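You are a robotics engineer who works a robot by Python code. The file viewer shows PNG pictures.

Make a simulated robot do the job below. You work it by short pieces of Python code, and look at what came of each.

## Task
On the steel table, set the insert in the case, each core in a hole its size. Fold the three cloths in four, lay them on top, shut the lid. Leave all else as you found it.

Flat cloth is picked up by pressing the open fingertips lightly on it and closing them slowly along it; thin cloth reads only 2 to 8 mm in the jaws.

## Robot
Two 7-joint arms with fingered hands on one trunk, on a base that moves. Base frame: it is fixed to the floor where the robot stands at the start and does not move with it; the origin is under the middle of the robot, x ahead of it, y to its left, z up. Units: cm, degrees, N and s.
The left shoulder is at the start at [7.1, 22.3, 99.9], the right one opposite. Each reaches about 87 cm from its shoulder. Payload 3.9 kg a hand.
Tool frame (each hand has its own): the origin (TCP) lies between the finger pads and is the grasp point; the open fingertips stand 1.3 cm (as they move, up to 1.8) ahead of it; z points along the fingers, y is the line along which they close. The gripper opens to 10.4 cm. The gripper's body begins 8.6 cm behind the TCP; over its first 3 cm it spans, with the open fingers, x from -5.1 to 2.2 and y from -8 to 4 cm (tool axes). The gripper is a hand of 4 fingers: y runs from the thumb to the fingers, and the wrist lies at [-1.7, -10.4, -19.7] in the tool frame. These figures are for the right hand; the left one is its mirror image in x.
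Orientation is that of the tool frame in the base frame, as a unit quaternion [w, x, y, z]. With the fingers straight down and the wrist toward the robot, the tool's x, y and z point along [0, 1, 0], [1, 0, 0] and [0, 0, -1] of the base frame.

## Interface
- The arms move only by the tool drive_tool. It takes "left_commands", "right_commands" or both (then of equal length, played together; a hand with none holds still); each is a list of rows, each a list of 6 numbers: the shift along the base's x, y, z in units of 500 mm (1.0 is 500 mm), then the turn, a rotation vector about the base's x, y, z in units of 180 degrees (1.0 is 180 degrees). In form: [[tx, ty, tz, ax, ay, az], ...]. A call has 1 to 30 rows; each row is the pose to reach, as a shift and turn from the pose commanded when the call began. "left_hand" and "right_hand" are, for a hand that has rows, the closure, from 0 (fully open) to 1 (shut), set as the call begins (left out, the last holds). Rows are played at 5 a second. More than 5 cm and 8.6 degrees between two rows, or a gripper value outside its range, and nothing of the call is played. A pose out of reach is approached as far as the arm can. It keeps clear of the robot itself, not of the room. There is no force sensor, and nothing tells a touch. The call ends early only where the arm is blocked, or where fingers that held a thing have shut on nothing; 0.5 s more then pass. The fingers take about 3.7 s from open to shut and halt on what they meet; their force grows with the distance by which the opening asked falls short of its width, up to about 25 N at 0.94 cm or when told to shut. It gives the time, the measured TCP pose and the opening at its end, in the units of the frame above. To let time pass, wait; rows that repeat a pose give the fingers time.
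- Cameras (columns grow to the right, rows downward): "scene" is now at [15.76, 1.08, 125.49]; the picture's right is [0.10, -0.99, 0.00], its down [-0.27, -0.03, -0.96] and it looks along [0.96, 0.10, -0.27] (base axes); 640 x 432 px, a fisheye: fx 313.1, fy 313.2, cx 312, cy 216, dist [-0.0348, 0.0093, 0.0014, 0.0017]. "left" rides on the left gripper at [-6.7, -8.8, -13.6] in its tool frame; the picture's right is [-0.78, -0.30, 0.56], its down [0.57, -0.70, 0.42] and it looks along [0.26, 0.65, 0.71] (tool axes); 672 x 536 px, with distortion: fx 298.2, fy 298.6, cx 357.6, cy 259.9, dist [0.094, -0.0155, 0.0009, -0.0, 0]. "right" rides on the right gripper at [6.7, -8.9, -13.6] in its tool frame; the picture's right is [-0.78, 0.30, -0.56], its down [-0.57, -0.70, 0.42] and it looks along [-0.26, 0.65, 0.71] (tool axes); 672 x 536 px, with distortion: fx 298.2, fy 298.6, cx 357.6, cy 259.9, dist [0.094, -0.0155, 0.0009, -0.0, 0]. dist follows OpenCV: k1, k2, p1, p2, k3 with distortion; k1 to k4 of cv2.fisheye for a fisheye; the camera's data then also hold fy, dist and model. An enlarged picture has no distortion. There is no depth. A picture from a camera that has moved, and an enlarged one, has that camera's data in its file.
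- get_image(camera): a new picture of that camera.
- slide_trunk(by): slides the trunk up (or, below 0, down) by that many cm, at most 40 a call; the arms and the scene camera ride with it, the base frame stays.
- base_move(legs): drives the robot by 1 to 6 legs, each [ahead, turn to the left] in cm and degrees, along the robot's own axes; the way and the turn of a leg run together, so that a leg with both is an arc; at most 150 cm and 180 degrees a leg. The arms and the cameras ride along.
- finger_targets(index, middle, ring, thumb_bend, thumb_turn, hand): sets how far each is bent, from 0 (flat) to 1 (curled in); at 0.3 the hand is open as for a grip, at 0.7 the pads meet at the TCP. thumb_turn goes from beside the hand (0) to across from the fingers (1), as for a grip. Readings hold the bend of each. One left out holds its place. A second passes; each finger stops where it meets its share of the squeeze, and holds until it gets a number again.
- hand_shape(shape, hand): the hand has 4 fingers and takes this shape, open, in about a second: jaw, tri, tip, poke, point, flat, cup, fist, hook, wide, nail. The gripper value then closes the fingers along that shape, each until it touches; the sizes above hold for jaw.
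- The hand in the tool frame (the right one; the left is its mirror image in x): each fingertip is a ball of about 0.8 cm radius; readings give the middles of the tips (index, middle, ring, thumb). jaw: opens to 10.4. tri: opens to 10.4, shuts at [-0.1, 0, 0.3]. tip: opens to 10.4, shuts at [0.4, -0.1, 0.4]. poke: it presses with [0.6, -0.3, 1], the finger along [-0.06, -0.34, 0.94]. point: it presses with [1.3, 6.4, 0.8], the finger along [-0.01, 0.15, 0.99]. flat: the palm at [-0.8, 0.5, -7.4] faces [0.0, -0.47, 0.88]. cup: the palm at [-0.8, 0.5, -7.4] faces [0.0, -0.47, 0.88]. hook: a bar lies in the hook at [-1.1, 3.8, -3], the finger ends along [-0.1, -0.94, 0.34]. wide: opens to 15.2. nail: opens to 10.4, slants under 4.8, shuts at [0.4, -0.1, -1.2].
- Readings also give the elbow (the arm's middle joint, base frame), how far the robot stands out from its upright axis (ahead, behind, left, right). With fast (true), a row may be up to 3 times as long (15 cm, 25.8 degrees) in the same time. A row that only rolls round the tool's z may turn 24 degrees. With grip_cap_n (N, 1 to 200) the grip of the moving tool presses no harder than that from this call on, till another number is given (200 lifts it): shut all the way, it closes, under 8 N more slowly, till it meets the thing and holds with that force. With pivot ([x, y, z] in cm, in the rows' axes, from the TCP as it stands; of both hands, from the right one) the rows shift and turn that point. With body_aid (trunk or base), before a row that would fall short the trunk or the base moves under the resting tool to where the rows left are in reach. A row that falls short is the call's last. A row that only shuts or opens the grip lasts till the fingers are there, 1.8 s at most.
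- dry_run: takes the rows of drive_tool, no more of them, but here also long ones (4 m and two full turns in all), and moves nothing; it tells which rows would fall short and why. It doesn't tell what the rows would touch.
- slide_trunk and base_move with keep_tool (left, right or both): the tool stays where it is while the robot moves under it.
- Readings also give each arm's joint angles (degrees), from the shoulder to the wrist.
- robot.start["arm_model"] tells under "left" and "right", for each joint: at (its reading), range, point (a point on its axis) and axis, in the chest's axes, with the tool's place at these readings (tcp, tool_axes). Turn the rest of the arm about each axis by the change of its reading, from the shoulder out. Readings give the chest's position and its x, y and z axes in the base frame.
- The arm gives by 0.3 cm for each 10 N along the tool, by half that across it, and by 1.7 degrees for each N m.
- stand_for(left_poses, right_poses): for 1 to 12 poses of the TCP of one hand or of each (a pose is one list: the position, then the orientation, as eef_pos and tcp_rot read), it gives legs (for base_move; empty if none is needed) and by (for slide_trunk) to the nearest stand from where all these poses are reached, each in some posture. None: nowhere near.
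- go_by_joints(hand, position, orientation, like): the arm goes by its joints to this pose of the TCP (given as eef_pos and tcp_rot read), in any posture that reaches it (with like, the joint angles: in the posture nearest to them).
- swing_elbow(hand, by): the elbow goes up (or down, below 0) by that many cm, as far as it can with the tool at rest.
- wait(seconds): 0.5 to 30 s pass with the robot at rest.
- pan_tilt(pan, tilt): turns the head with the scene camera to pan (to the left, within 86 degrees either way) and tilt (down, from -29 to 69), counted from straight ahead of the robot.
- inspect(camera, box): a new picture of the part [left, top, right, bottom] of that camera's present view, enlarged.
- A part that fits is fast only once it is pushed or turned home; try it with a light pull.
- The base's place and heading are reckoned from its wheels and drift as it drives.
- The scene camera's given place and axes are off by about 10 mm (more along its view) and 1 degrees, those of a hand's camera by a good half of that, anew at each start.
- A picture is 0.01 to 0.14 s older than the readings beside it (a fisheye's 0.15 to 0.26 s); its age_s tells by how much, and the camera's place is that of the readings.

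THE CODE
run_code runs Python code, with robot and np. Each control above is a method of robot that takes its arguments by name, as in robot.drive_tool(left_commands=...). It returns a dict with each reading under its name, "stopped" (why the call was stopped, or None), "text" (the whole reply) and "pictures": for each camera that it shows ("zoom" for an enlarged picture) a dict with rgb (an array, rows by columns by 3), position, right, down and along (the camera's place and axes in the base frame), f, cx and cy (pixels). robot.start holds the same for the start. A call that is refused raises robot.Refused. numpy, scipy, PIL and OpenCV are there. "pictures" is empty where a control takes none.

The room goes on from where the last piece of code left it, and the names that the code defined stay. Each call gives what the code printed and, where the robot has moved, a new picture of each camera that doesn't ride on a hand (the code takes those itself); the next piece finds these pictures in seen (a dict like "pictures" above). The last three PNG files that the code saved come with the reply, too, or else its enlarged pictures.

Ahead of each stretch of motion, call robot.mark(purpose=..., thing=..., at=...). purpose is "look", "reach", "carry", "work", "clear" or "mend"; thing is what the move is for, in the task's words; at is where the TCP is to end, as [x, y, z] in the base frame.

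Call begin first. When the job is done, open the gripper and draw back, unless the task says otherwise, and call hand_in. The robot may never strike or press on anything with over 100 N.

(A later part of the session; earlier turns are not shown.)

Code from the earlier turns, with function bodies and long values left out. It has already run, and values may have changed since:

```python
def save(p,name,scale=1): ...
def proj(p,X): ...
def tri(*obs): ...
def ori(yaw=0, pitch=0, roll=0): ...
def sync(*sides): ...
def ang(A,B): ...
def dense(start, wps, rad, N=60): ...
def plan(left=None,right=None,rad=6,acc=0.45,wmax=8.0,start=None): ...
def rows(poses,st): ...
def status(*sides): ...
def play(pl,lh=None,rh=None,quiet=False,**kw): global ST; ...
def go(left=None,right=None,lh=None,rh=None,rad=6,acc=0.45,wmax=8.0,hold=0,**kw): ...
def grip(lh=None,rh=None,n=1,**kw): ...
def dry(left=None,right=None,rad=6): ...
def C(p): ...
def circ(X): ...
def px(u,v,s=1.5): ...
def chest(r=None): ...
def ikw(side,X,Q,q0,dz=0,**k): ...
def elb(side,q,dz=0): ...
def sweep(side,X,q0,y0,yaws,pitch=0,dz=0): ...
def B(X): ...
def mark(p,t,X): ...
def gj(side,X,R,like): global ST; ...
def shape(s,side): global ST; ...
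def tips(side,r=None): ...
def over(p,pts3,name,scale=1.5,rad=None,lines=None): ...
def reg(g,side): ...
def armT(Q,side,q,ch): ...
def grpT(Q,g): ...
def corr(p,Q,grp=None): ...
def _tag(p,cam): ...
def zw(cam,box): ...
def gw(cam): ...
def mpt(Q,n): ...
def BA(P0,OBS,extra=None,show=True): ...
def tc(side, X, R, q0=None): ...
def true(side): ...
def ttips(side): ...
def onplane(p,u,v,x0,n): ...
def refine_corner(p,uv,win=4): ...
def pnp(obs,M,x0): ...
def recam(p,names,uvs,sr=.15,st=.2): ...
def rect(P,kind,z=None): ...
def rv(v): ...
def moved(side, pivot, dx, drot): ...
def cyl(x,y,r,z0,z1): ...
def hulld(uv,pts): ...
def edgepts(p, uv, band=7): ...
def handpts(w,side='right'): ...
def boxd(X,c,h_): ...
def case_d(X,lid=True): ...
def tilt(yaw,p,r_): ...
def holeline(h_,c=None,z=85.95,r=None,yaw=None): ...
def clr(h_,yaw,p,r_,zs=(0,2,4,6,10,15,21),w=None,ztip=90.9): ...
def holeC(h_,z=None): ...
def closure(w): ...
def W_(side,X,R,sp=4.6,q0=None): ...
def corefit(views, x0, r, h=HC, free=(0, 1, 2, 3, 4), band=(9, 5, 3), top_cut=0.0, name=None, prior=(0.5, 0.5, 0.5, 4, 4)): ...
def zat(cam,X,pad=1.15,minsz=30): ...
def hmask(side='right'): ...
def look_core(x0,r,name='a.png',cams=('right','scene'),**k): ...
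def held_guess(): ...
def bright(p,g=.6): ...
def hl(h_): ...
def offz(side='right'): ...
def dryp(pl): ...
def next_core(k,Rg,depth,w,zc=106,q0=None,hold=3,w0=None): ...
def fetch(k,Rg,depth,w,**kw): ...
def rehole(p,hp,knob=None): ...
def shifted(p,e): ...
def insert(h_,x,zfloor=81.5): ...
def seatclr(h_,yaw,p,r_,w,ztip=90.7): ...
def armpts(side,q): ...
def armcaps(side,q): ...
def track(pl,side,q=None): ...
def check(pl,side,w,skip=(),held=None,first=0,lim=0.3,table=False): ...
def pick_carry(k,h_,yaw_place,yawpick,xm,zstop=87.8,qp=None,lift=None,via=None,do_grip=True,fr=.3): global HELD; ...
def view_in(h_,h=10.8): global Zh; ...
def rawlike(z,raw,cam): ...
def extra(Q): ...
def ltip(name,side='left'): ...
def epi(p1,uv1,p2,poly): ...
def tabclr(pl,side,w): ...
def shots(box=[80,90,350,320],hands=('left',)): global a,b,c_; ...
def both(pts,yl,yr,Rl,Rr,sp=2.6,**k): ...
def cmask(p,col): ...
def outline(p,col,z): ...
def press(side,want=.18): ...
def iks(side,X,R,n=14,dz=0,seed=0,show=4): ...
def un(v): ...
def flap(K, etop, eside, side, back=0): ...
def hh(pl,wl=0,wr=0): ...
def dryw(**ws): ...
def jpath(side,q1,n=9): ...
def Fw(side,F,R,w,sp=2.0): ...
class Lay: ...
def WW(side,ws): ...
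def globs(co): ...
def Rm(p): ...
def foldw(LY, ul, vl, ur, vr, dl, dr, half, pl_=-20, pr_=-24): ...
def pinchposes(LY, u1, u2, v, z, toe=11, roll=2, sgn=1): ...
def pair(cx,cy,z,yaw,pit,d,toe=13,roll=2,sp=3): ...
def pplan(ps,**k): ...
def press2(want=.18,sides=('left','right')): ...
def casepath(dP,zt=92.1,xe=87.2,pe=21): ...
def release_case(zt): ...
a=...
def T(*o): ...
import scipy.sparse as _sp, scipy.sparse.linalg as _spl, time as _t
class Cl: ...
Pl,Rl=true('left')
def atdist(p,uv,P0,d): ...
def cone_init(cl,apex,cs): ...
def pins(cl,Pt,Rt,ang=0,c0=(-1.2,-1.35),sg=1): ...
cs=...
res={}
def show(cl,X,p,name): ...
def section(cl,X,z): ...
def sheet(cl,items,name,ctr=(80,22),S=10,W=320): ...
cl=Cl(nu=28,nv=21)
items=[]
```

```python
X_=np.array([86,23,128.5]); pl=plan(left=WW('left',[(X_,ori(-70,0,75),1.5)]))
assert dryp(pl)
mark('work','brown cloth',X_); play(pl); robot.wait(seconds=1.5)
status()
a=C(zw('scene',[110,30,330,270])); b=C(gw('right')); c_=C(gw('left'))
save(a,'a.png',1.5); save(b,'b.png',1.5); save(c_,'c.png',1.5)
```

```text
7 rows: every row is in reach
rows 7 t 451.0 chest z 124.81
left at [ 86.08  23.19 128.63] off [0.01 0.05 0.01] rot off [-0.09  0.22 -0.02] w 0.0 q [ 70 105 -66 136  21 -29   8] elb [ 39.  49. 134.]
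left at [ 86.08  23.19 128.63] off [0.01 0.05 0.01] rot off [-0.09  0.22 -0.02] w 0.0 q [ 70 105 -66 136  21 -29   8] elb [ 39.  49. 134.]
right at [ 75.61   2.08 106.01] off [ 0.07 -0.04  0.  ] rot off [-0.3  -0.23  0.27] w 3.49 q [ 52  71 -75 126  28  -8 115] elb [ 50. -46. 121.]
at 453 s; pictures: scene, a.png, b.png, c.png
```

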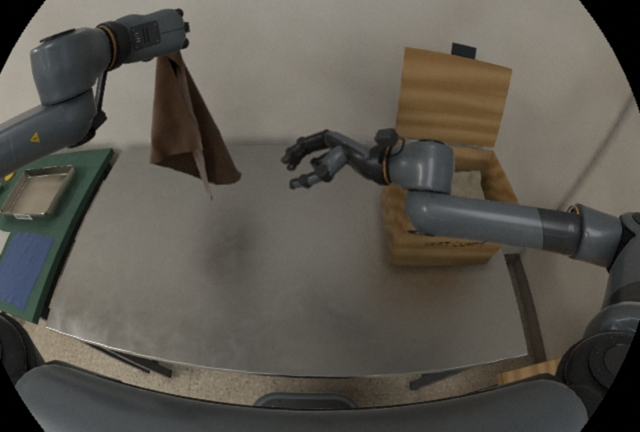

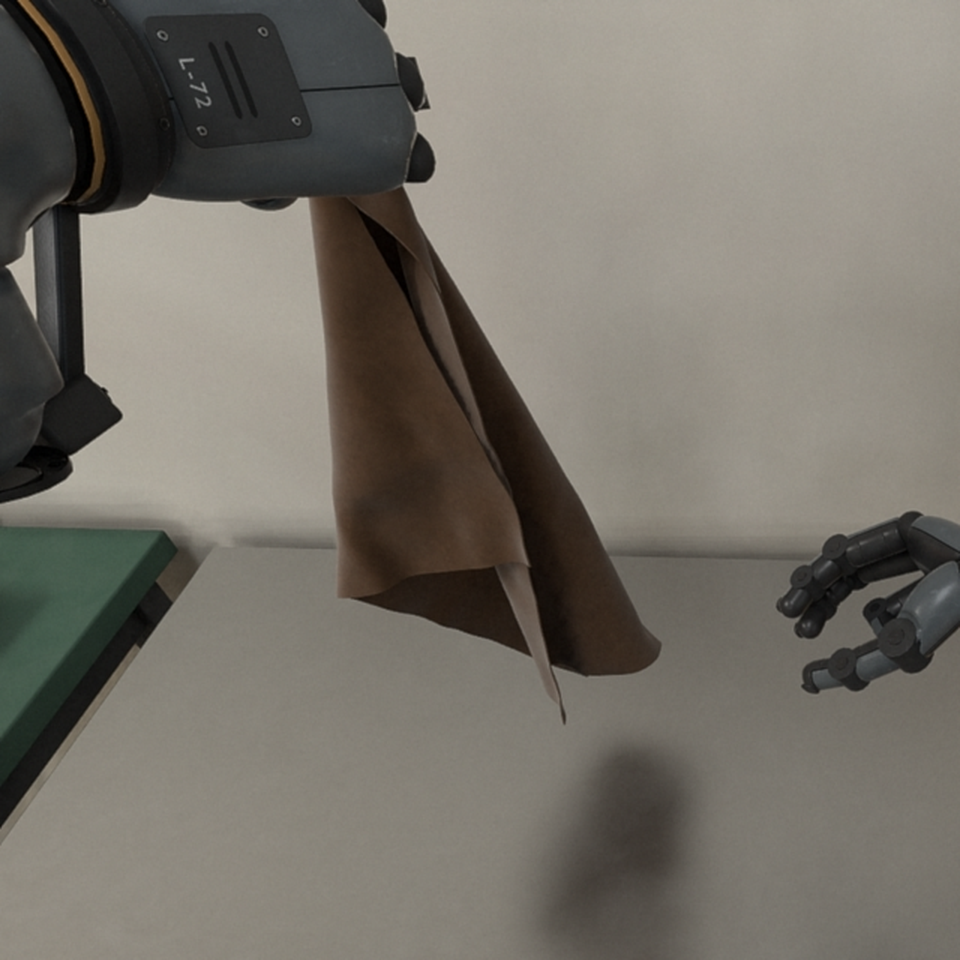

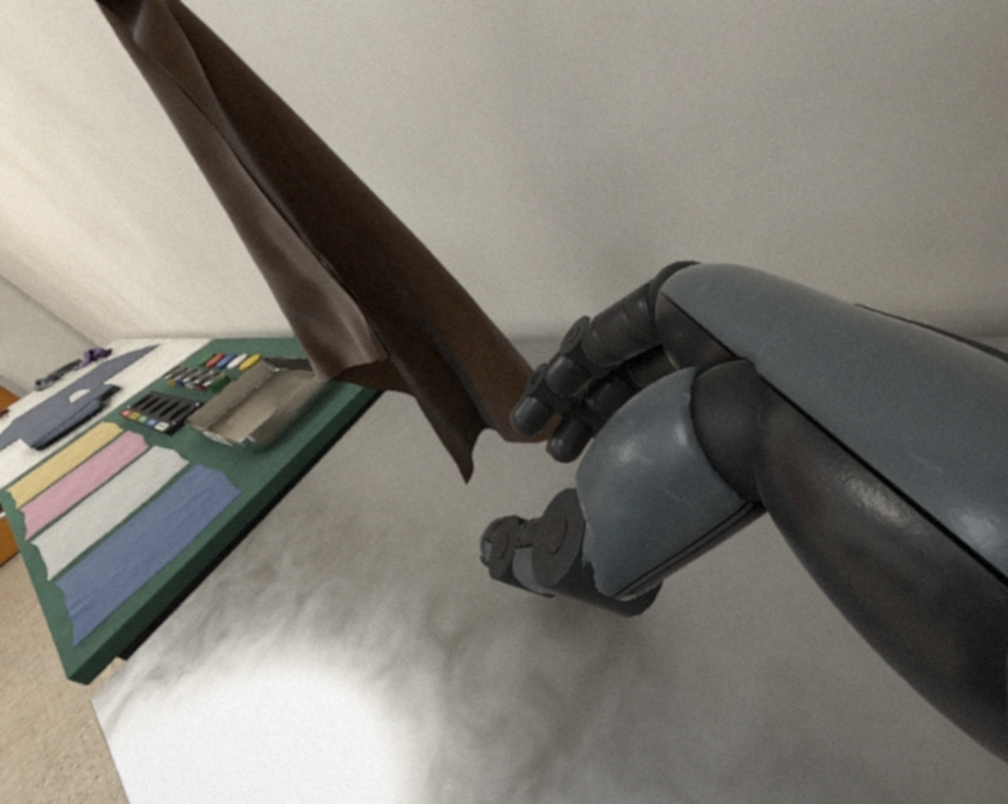

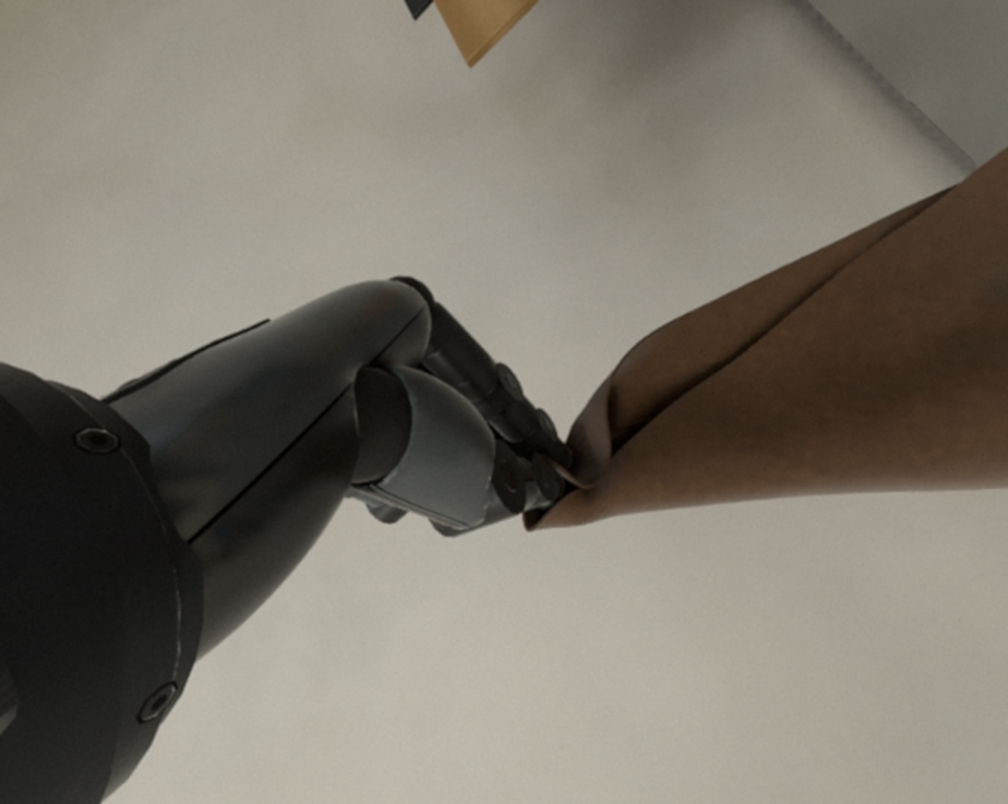

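```python
a2=C(zw('scene',[180,90,270,180])); save(a2,'a.png',1.5)
b2=C(zw('right',[130,110,330,300])); save(bright(b2),'b.png',1.5)
```

```text
at 453 s; pictures: a.png, b.png
```

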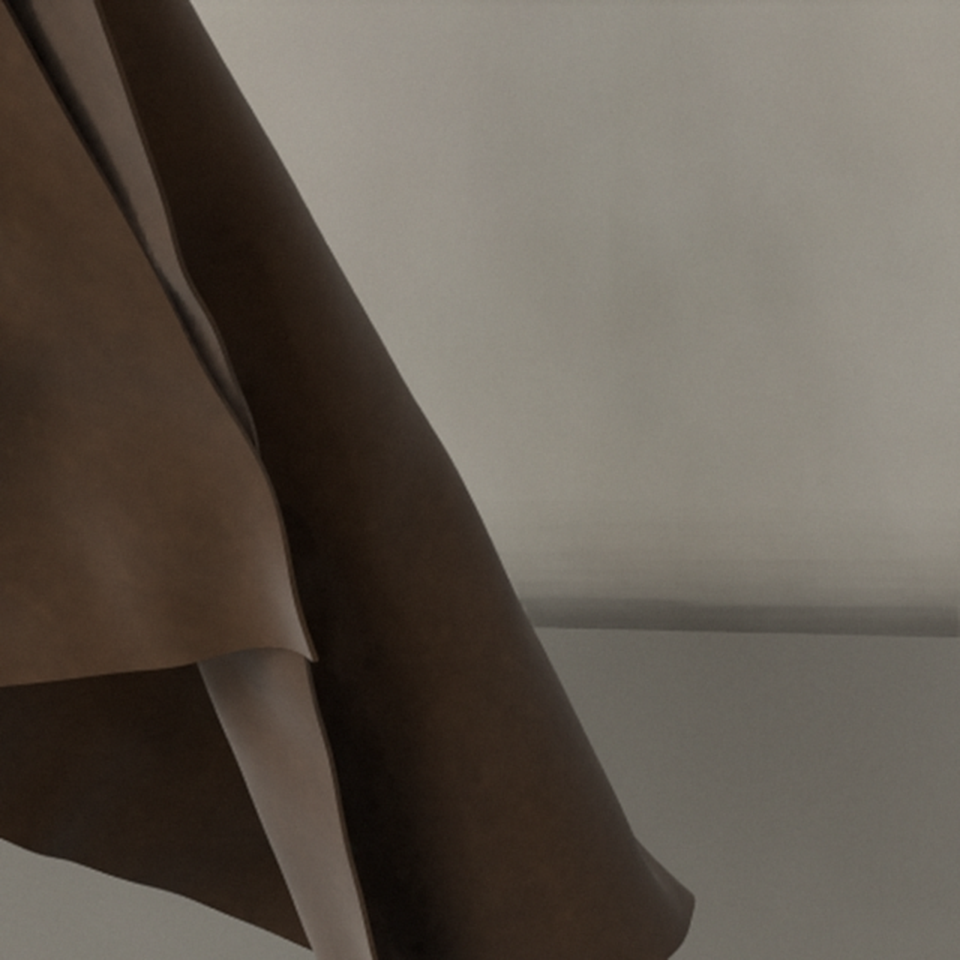

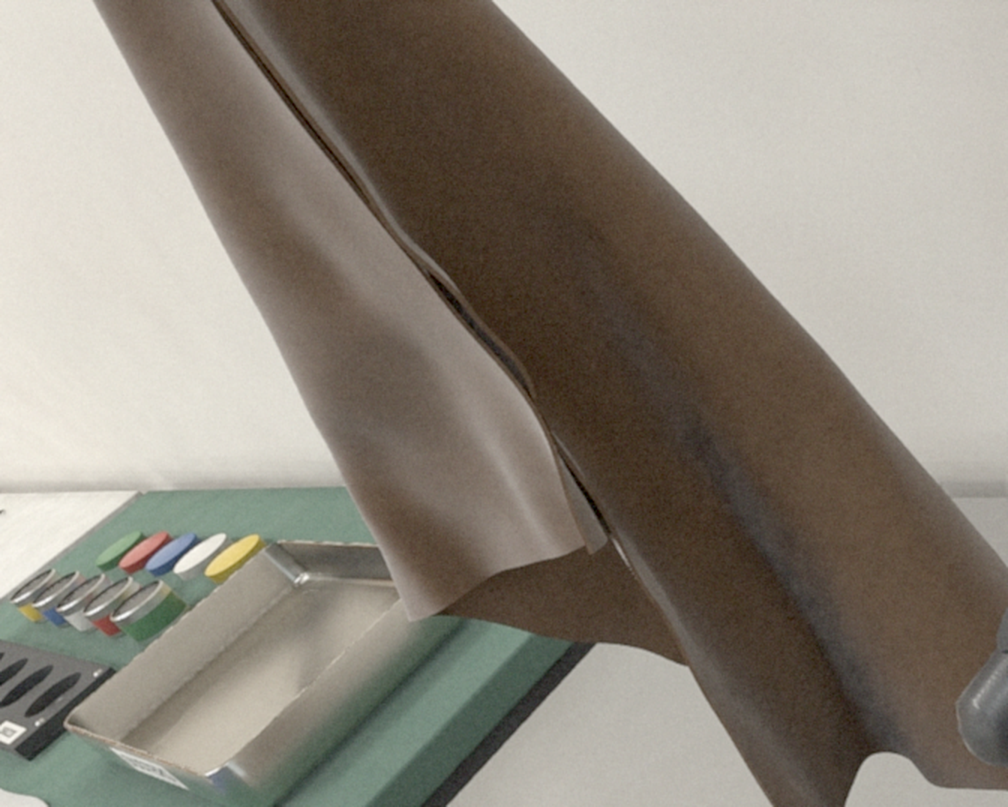

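```python
K2=tri((a2,*px(316,661)),(b2,*px(592,552))); print('K2',K2)
K1=tri((a,*px(564,724)),(b,*px(468,484))); print('K1',K1)
pK2=[(212,0),(300,115),(370,205),(425,275),(470,330),(520,390),(548,435),(565,490),(592,552)]
for q in [(50,80),(110,190),(170,305),(220,390),(262,460),(285,530),(300,605)]: print('K2e',epi(a2,q,b2,pK2))
pK1=[(225,0),(310,110),(370,190),(405,240),(450,285),(515,355),(535,400),(565,445),(610,530),(655,600),(690,665),(770,800)]
for q in [(115,50),(150,160),(185,270),(215,330),(255,430),(312,665),(335,790),(370,950)]: print('K1e',epi(a2,q,b2,pK1))
pB=[(592,552),(585,545),(565,553),(520,566),(495,573),(460,598),(440,612),(412,620)]
for q in [(275,648),(235,651),(195,663),(100,676),(0,686)]: print('bot',epi(a2,q,b2,pB))
print('left fold',tri((a,*px(338,597)),(b2,*px(412,620))))
print(true('right'))
```

```text
K2 (array([ 82.25,  19.7 , 106.34]), [0.02, 0.02])
K1 (array([81.87, 21.32, 91.89]), [0.02, 0.02])
K2e (array([ 84.34,  21.69, 117.55]), 0.02)
K2e (array([ 84.07,  21.21, 115.65]), 0.02)
K2e (array([ 83.85,  20.78, 113.46]), 0.02)
K2e (array([ 83.66,  20.33, 111.76]), 0.02)
K2e (array([ 83.51,  19.93, 110.3 ]), 0.02)
K2e (array([ 83.23,  19.83, 108.86]), 0.02)
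K2e (array([ 82.64,  19.79, 107.48]), 0.02)
K1e (array([ 83.79,  20.09, 118.43]), 0.0)
K1e (array([ 83.8 ,  20.17, 116.39]), 0.0)
K1e (array([ 83.72,  20.21, 114.26]), 0.0)
K1e (array([ 83.82,  20.1 , 112.95]), 0.0)
K1e (array([ 83.98,  20.08, 110.64]), 0.02)
K1e (array([ 83.17,  20.24, 105.49]), 0.0)
K1e (array([ 82.88,  20.59, 102.27]), 0.02)
K1e (array([82.37, 20.9 , 97.85]), 0.04)
bot (array([ 82.71,  20.68, 106.21]), 0.14)
bot (array([ 83.2 ,  21.76, 105.73]), 0.1)
bot (array([ 83.74,  22.97, 105.01]), 0.0)
bot (array([ 83.43,  24.92, 104.9 ]), 0.0)
bot (array([ 83.91,  27.43, 104.18]), 0.0)
left fold (array([ 82.15,  32.8 , 103.53]), [0.2, 0.2])
(array([ 75.92,   2.08, 106.54]), array([[-0.11,  0.98, -0.19],
       [ 0.46,  0.22,  0.86],
       [ 0.88,  0.  , -0.47]]))
at 453 s; pictures: none, as the robot has not moved
```

```python
Rr=ori(-10,0,78)
pl=plan(right=WW('right',[(np.array([76.6,21.0,101.6]),Rr,2.5),(np.array([83.3,22.7,101.6]),Rr,1.2)]),rad=2.5)
print(dryp(pl)); print(check(pl,'right',3.4,lim=2)); print(hh(pl,0,3.4)); print(track(pl,'right')[-1])
Pr,Rr0=true('right'); print((ttips('right')-Pr)@Rr0)
print(type(pl), pl.keys() if hasattr(pl,'keys') else len(pl))
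```

```text
15 rows: every row is in reach
True
least clearance (8.8, 1, 'case', 112, 119)
None
hand-hand 16.2 at row 14
16.212858137573324
[ 21.97  -0.87 -48.29  84.02 -19.65 -21.69 118.85]
[[ 1.    2.48  0.39]
 [-1.04  2.56  0.41]
 [-3.04 -0.77 -5.43]
 [-0.04 -2.67  0.26]]
<class 'dict'> dict_keys(['right'])
at 453 s; pictures: scene
```

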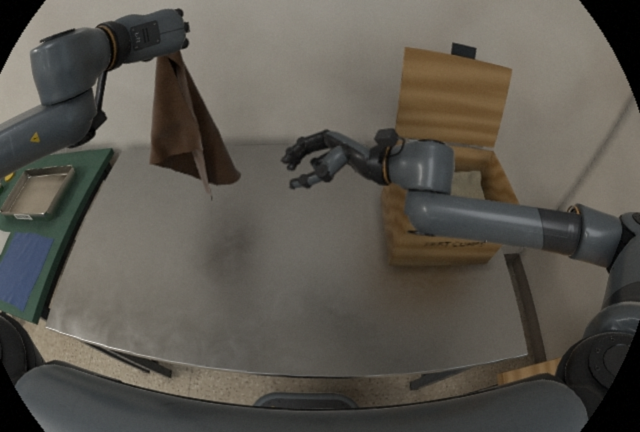

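```python
mark('reach','brown cloth',np.array([83.3,22.7,101.6])); play(pl); robot.wait(seconds=0.8)
status('right')
a=C(zw('scene',[130,60,310,240])); b=C(gw('right'))
save(a,'a.png',1.5); save(b,'b.png',1.5)
```

```text
rows 15 t 456.5 chest z 124.73
right at [ 83.09  22.82 101.28] off [ 0.07 -0.   -0.07] rot off [-0.   -0.1   0.14] w 3.49 q [ 25   2 -51  84 -23 -22 127] elb [ 47. -20.  99.]
right at [ 83.09  22.82 101.28] off [ 0.07 -0.   -0.07] rot off [-0.   -0.1   0.14] w 3.49 q [ 25   2 -51  84 -23 -22 127] elb [ 47. -20.  99.]
at 458 s; pictures: scene, a.png, b.png
```

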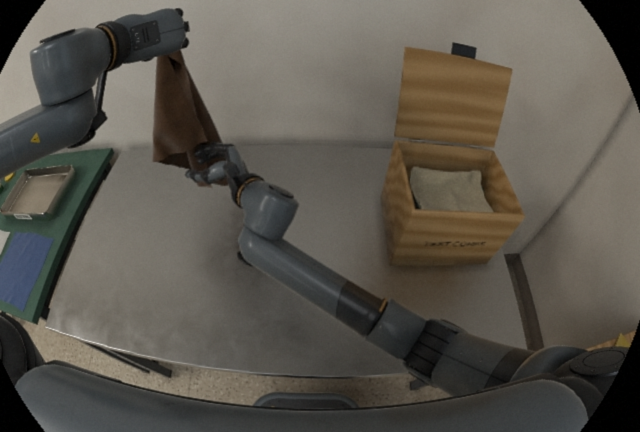

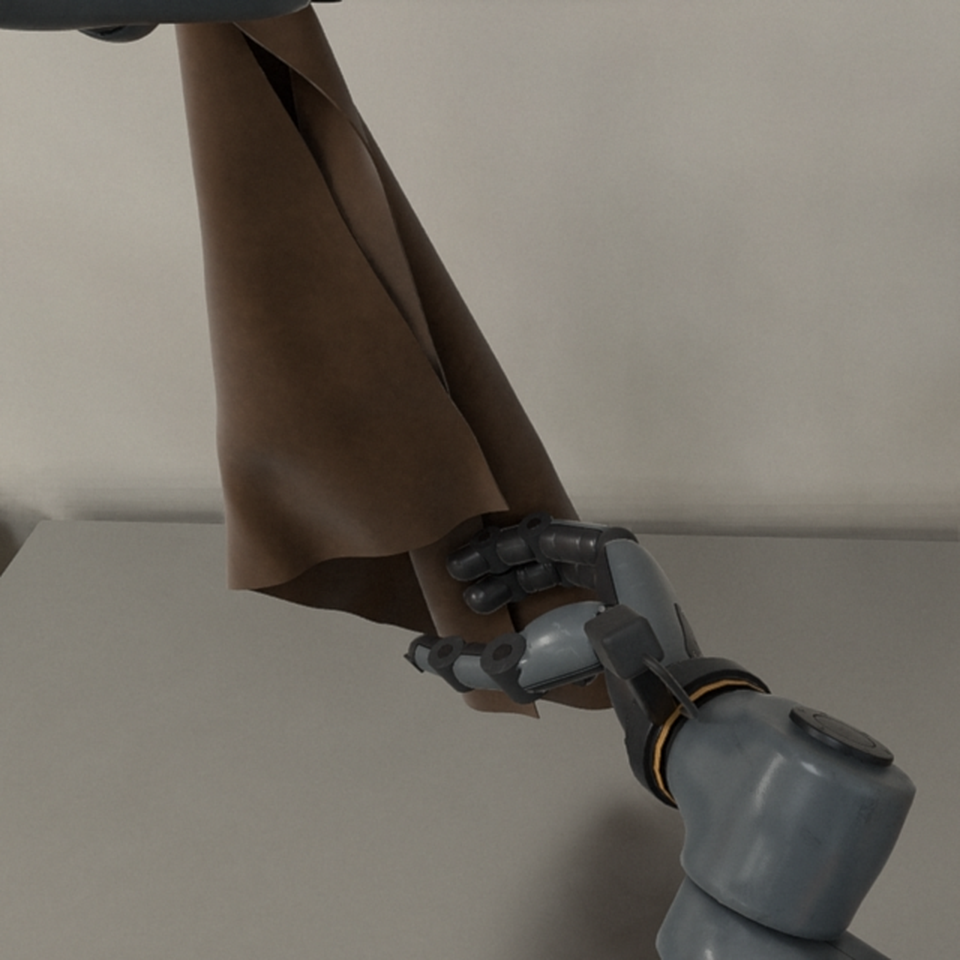

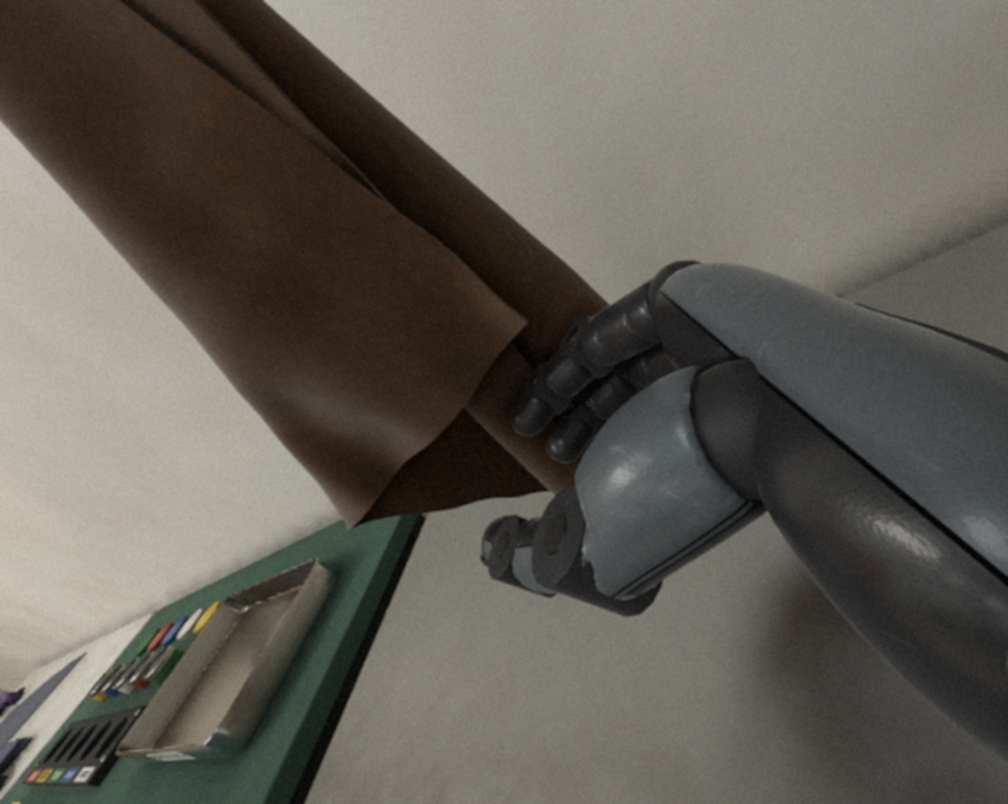

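```python
a2=C(zw('scene',[190,125,260,195])); save(a2,'a.png',1.5)
b2=C(zw('right',[250,130,420,320])); save(bright(b2),'b.png',1.5)
K2=tri((a,*px(508,510)),(b,*px(527,321))); print('K2',K2)
pK2=[(130,0),(250,95),(340,165),(385,203),(440,240),(480,283),(527,321)]
for q in [(390,295),(425,355),(450,400),(480,450)]: print('K2e',epi(a,q,b,pK2))
pB=[(527,321),(505,348),(482,378),(465,408),(440,435),(405,460),(385,490),(352,527)]
for q in [(475,514),(445,535),(410,551),(370,556),(320,560)]: print('bot',epi(a,q,b,pB))
print('K1e',tri((a,*px(512,615)),(b,*px(535,368))), epi(a,(483,518),b,[(512,342),(535,368)]))
print(ttips('right'))
print('idx',tri((a,*px(464,565)),(b,*px(530,416))))
```

```text
K2 (array([ 85.27,  19.67, 106.07]), [0.07, 0.07])
K2e (array([ 91.88,  24.68, 112.46]), 0.0)
K2e (array([ 94.58,  25.35, 107.84]), 0.0)
K2e (array([ 90.92,  23.21, 107.84]), 0.0)
K2e (array([ 86.37,  20.57, 108.41]), 0.0)
bot (array([ 85.6 ,  21.46, 105.51]), 0.0)
bot (array([ 84.35,  22.56, 105.32]), 0.02)
bot (array([ 83.64,  24.05, 104.98]), 0.02)
bot (array([ 83.47,  25.86, 104.8 ]), 0.02)
bot (array([ 83.97,  28.53, 104.1 ]), 0.0)
K1e (array([ 77.33,  16.59, 107.79]), [0.89, 0.89]) (array([ 87.63,  22.11, 103.66]), 0.0)
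[[ 85.91  22.88 102.44]
 [ 85.93  22.47 100.44]
 [ 81.6   17.    99.69]
 [ 80.78  23.42 101.44]]
idx (array([ 86.03,  23.  , 102.23]), [0.08, 0.08])
at 458 s; pictures: a.png, b.png
```

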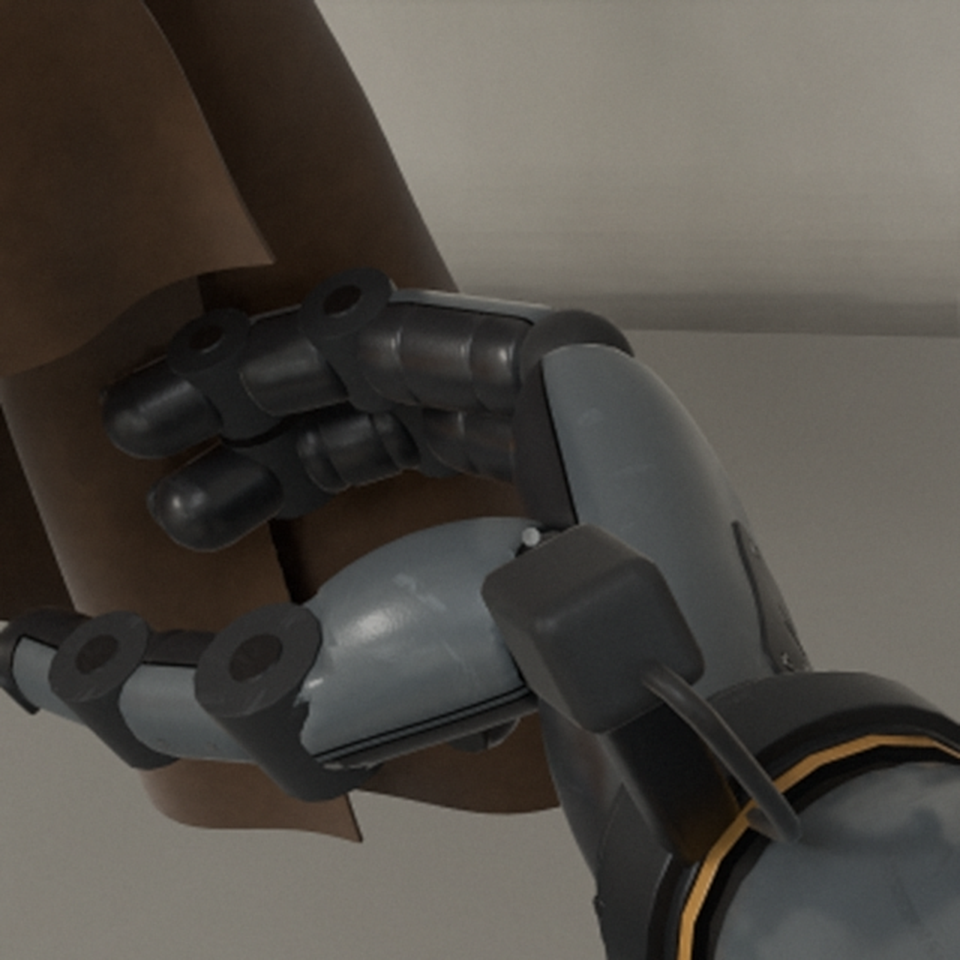

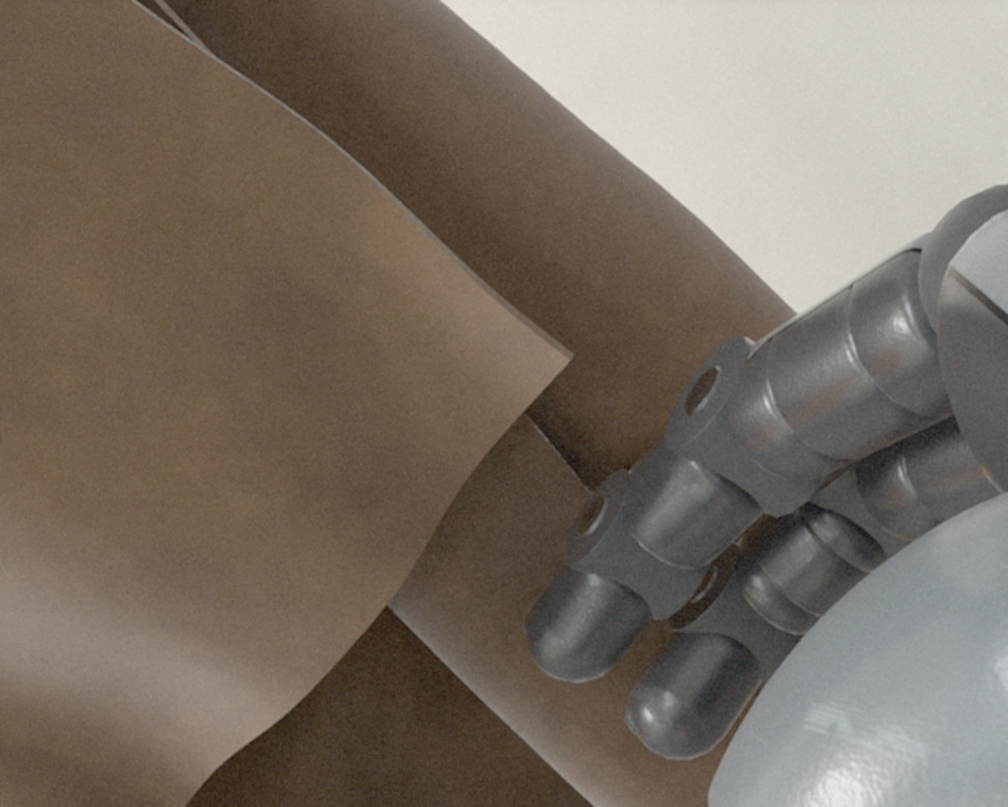

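```python
pl=plan(right=WW('right',[(np.array([84.4,22.7,102.6]),Rr,1.0),(np.array([84.5,22.6,107.3]),Rr,1.0)]),rad=1.0)
assert dryp(pl); assert hh(pl,0,3.4)>1.5
mark('reach','brown cloth',np.array([84.5,22.6,107.3])); play(pl)
a2=C(zw('scene',[180,110,260,190])); save(a2,'a.png',1.5)
b2=C(zw('right',[250,190,450,410])); save(bright(b2),'b.png',1.5); print(ttips('right'))
```

```text
7 rows: every row is in reach
hand-hand 12.0 at row 6
rows 7 t 459.9 chest z 124.78
right at [ 84.24  22.73 106.94] off [ 0.02  0.03 -0.04] rot off [-0.01 -0.15  0.14] w 3.49 q [ 32   6 -52  89 -14 -29 127] elb [ 50. -22. 101.]
[[ 87.06  22.8  108.18]
 [ 87.08  22.39 106.18]
 [ 82.75  16.92 105.43]
 [ 81.93  23.34 107.18]]
at 461 s; pictures: scene, a.png, b.png
```

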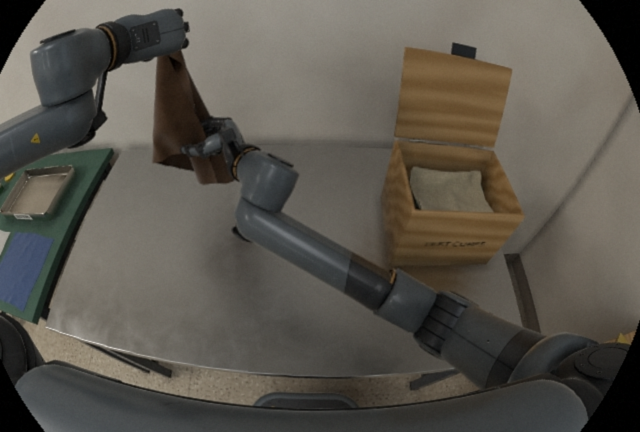

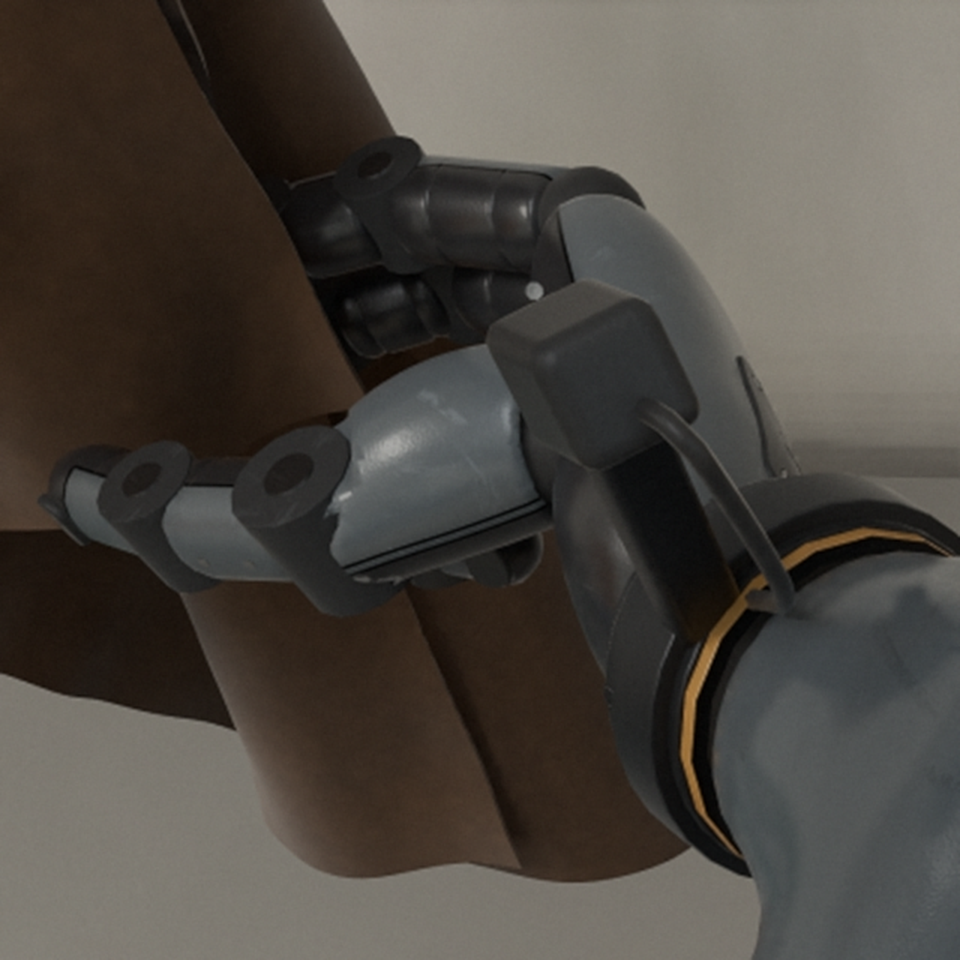

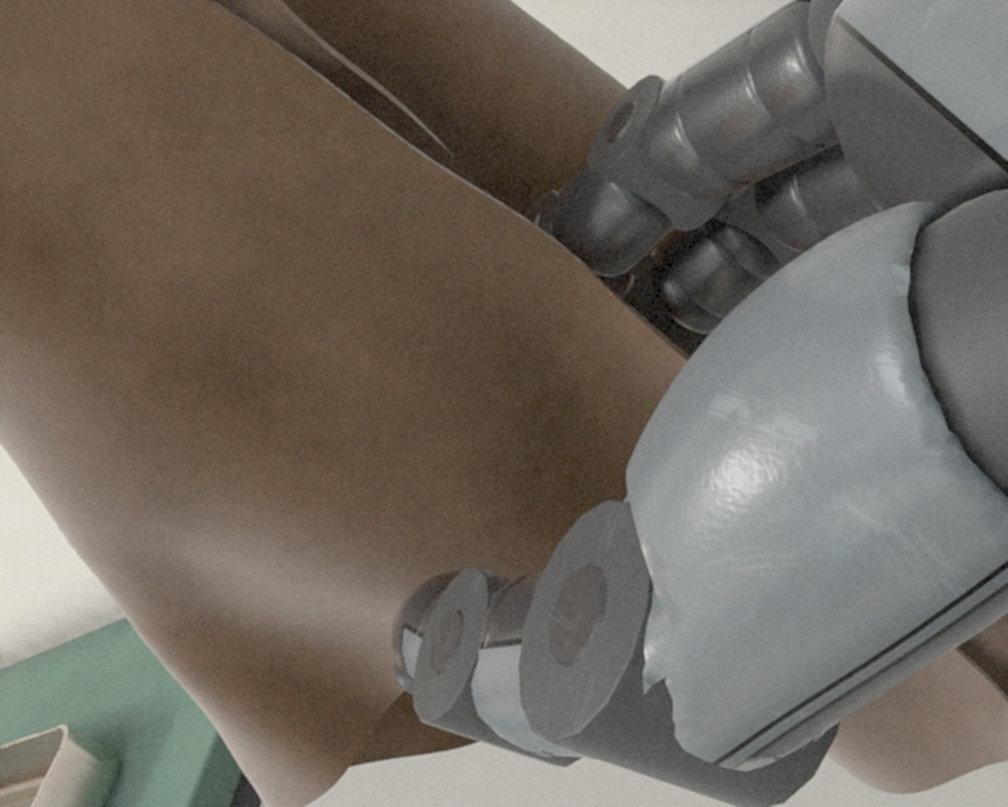

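```python
mark('reach','brown cloth',np.array([84.5,22.6,107.3])); grip(rh=1,n=3)
a2=C(zw('scene',[180,110,260,190])); save(a2,'a.png',1.5)
b2=C(zw('right',[250,190,450,410])); save(bright(b2),'b.png',1.5); tt=ttips('right'); print(tt, np.linalg.norm(tt[0]-tt[3]),np.linalg.norm(tt[1]-tt[3]))
```

```text
rows 3 t 463.5 chest z 124.78
right at [ 84.24  22.72 106.9 ] off [ 0.02  0.01 -0.08] rot off [-0.01 -0.15  0.14] w 0.0 q [ 32   6 -52  89 -14 -29 127] elb [ 50. -22. 101.]
[[ 85.04  23.01 107.83]
 [ 84.79  22.84 106.04]
 [ 82.72  16.05 105.6 ]
 [ 83.46  23.19 107.06]] 1.767872222651388 1.7090300288635691
at 464 s; pictures: scene, a.png, b.png
```

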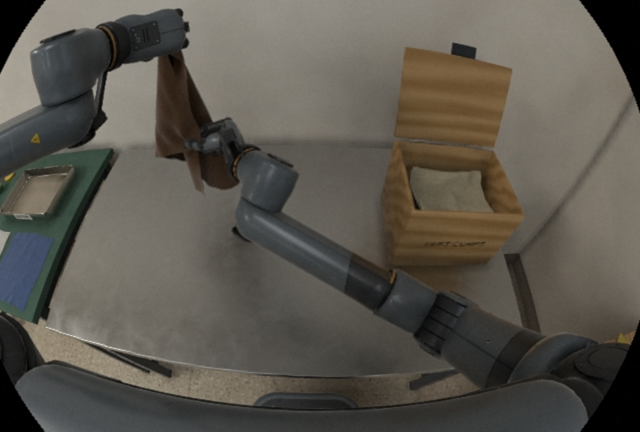

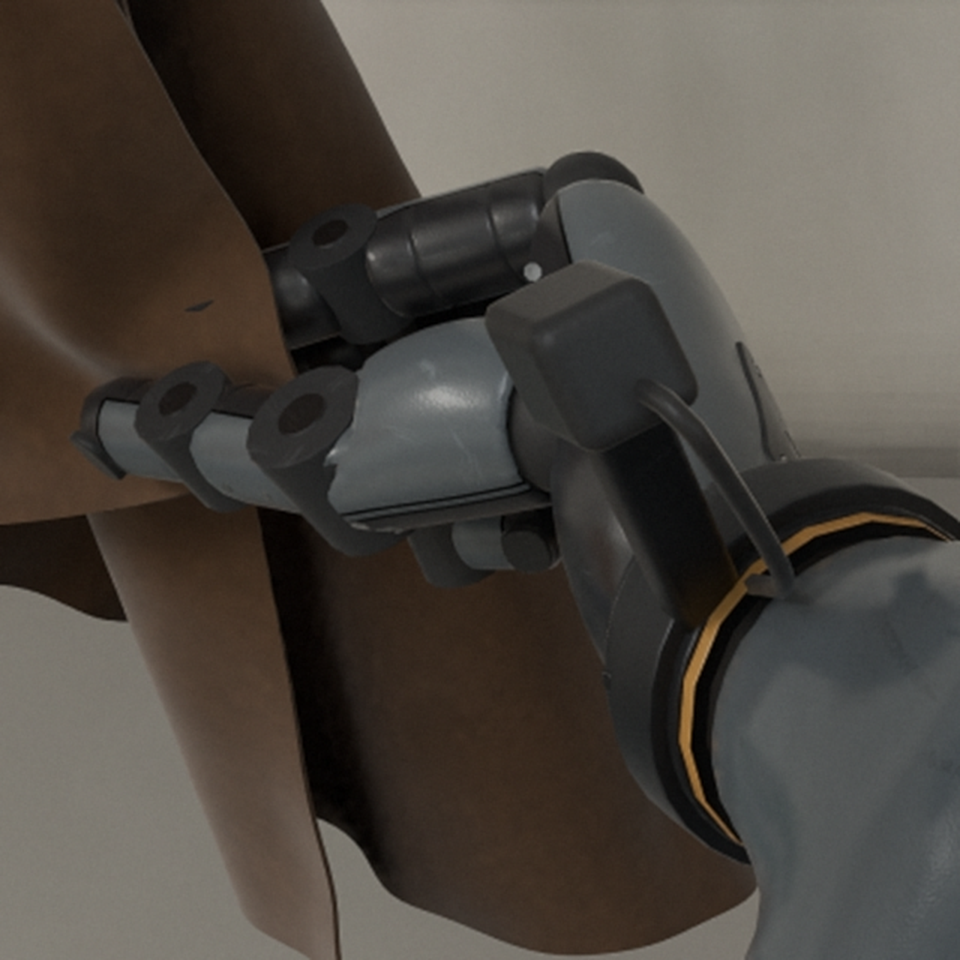

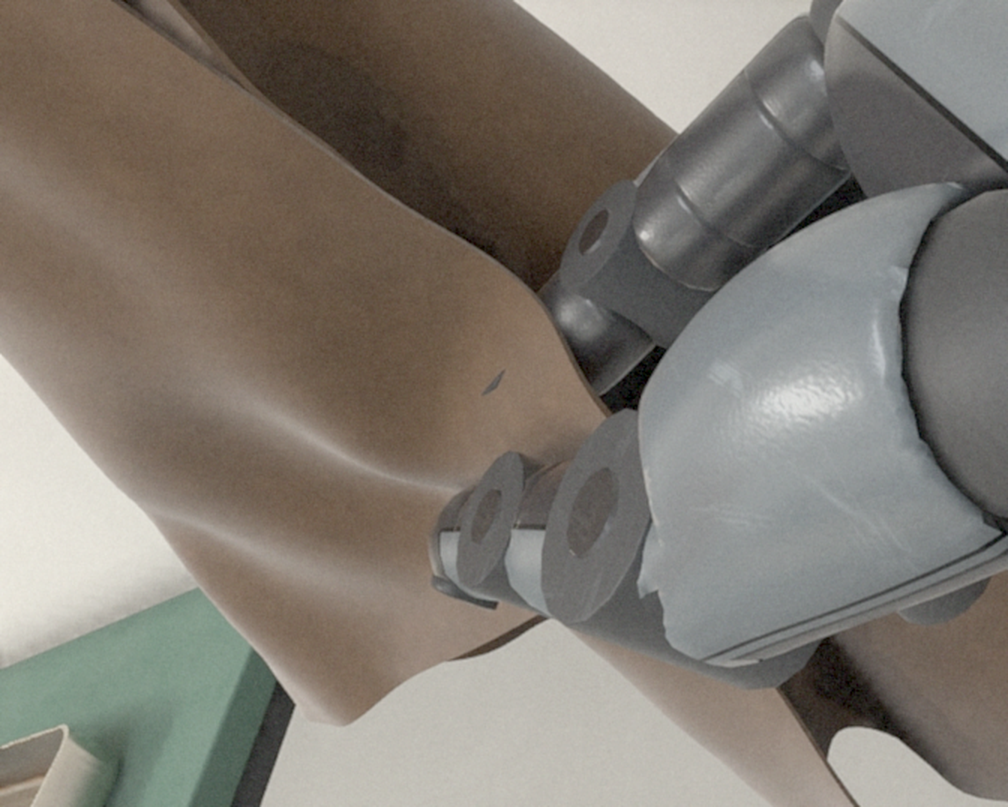

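```python
from scipy.spatial.transform import Rotation as _Ro, Slerp as _Sl
def pinsR(cl,Pt,Rt):
    u,v=cl.uv.T; pi=np.where((u>1.2)&(u<4.5)&(v>29.3-3.1))[0]
    return pi,Pt+np.c_[-1.7+29.3-v[pi],0*v[pi],-3+u[pi]]@Rt.T
def both(cl,L,R):
    i2,p2=pinsR(cl,*R)
    if L is None: return i2,p2
    i1,p1=pins(cl,*L); return np.r_[i1,i2],np.r_[p1,p2]
def itp(A,B_,f): return (A[0]*(1-f)+B_[0]*f,_Sl([0,1],_Ro.from_matrix([A[1],B_[1]]))(f).as_matrix())
def run(cl,X,seq,n=14,it=3):
    for (L0_,R0_),(L1_,R1_) in zip(seq[:-1],seq[1:]):
        for f in np.linspace(0,1,n+1)[1:]:
            X=cl.relax(X,*both(cl,None if L1_ is None else itp(L0_,L1_,f),itp(R0_,R1_,f)),it=it,mu=.3,dc=1.7)
    return X
def sheet2(cl,items,name,S=10,W=320):
    from PIL import Image,ImageDraw
    n=len(items); cols=min(n,4); im=Image.new('RGB',(W*cols,W*((n+cols-1)//cols)),'white'); dr=ImageDraw.Draw(im)
    for k,(lab,X) in enumerate(items):
        G=X.reshape(cl.nu,cl.nv,3); ctr=G[2,-2]
        ox,oy=W*(k%cols),W*(k//cols); m=lambda p:(float(ox+W/2-(p[1]-ctr[1])*S),float(oy+W/2-(p[0]-ctr[0])*S))
        dr.rectangle([ox,oy,ox+W-1,oy+W-1],outline='gray'); dr.text((ox+4,oy+4),lab,fill='black')
        for dz,col in((8,(170,170,255)),(1.5,(0,0,0))):
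            for p,q in section(cl,X,G[0,0,2]+dz): dr.line([m(p),m(q)],fill=col,width=2)
        for Y,col in((G[0,0],'red'),(G[-1,-1],'green'),(G[-1,0],'orange'),(ctr,'gray')):
            x,y=m(Y); dr.ellipse([x-4,y-4,x+4,y+4],fill=col)
    im.save(name)
A_=lambda x,y,z,*o:(np.array([x,y,z],float),ori(*o))
cl.c=1.5; Lc=true('left'); Rc=true('right')
Xs=cone_init(cl,np.array([86,23,129.5]),[(x+6.5,y+1) for x,y in cs]); Xs=cl.relax(Xs,*both(cl,Lc,Rc),it=40,mu=.5,dc=1.7)
items=[]; t0=_t.time(); keep={}
for lab,L1,R1 in [('lvl r0',A_(82,33,124,-70,0,30),A_(82,11,128,0,0,0)),('lvl r-35',A_(82,33,124,-70,0,30),A_(82,11,128,0,0,-35)),
                  ('low r0',A_(80,25,110,-70,0,30),A_(82,11,128,0,0,0)),('low r-35',A_(80,25,110,-70,0,30),A_(82,11,128,0,0,-35))]:
    X=run(cl,Xs,[(Lc,Rc),(A_(84,33,124,-70,0,50),A_(83,14,114,0,0,40)),(L1,R1)]); keep[lab]=X; items.append((lab+' held',X))
    X=cl.relax(X,*both(cl,None,R1),it=150,mu=.1,dc=1.7); items.append((lab,X))
sheet2(cl,items,'b.png'); print(_t.time()-t0)
```

```text
len 1.6317836791004976
11.787132740020752
at 464 s; pictures: b.png
```

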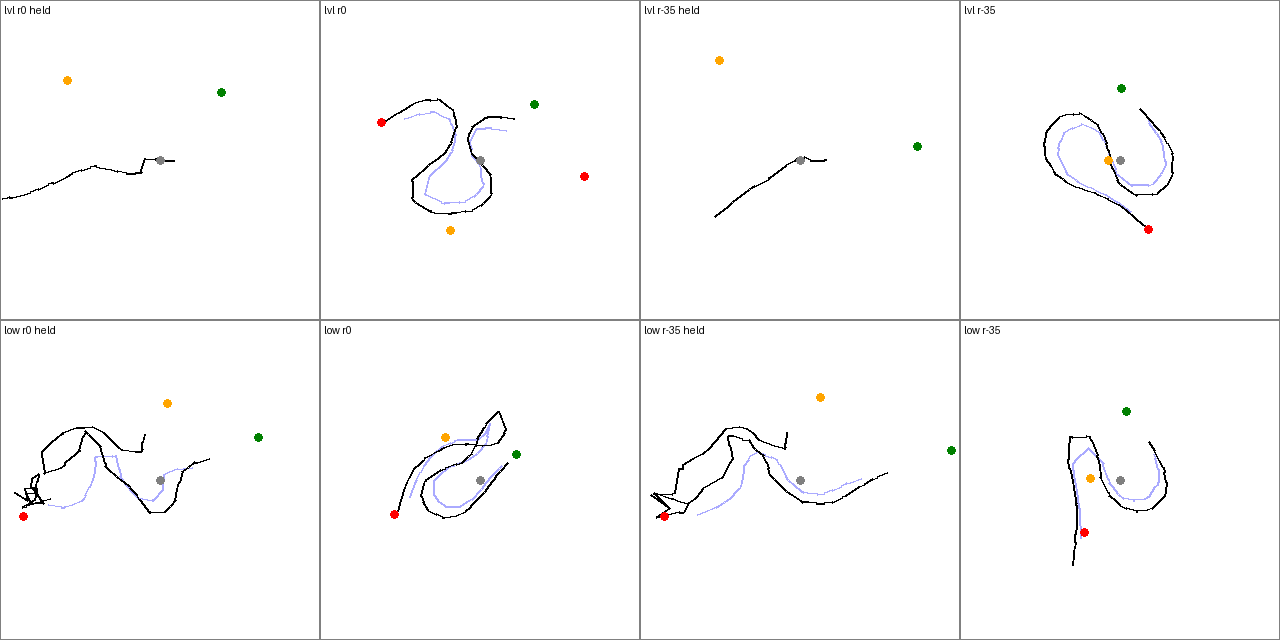

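```python
Lw=[(np.array([85.5,29,128.]),ori(-68,0,55),2.),(np.array([84,33,126.]),ori(-62,0,25),2.)]
Rw=[(np.array([83.5,14.5,114.]),ori(-5,0,42),2.5),(np.array([82,11,128.]),ori(0,0,-5),2.5)]
pl=plan(left=WW('left',Lw),right=WW('right',Rw))
print(dryp(pl)); check(pl,'right',0,lim=2); hh(pl,0,0)
print(len(pl['left']),type(pl['left'][0]))
print([round(float(np.linalg.norm(np.array(l[0])-np.array(r[0]))),1) for l,r in zip(pl['left'],pl['right'])])
print(track(pl,'left')[-1],track(pl,'right')[-1])
```

```text
13 rows: every row is in reach
True
least clearance (11.56, 3, 'case', 121, 119)
hand-hand 9.6 at row 7
13 <class 'tuple'>
[21.4, 20.6, 19.9, 19.7, 19.6, 19.6, 19.6, 19.6, 19.8, 20.4, 21.3, 22.2, 22.5]
[ 47.67  91.85 -17.84 108.66 104.34 -69.88 -35.25] [124.42  32.81 -86.59  90.13  90.08 -83.82  81.12]
at 464 s; pictures: scene
```

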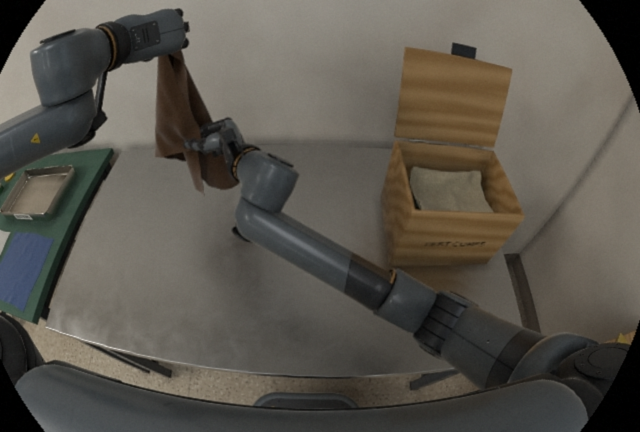

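```python
mark('work','brown cloth',np.array([82,11,128.])); play(pl); robot.wait(seconds=0.6)
a=C(zw('scene',[100,10,360,270])); c_=C(gw('left'))
save(a,'a.png',1.5); save(c_,'c.png',1.5)
```

```text
rows 13 t 467.2 chest z 124.73
left at [ 83.93  32.87 126.15] off [-0.01 -0.18  0.08] rot off [-0.35 -0.07 -0.34] w 0.0 q [ 91 102 -69 110 116 -59 -40] elb [ 40.  49. 136.]
right at [ 81.8   10.87 127.38] off [-0.06  0.15  0.01] rot off [-0.06  0.14  0.29] w 0.0 q [ 101   24  -59   88   65 -105   76] elb [ 63. -20. 134.]
at 468 s; pictures: scene, a.png, c.png
```

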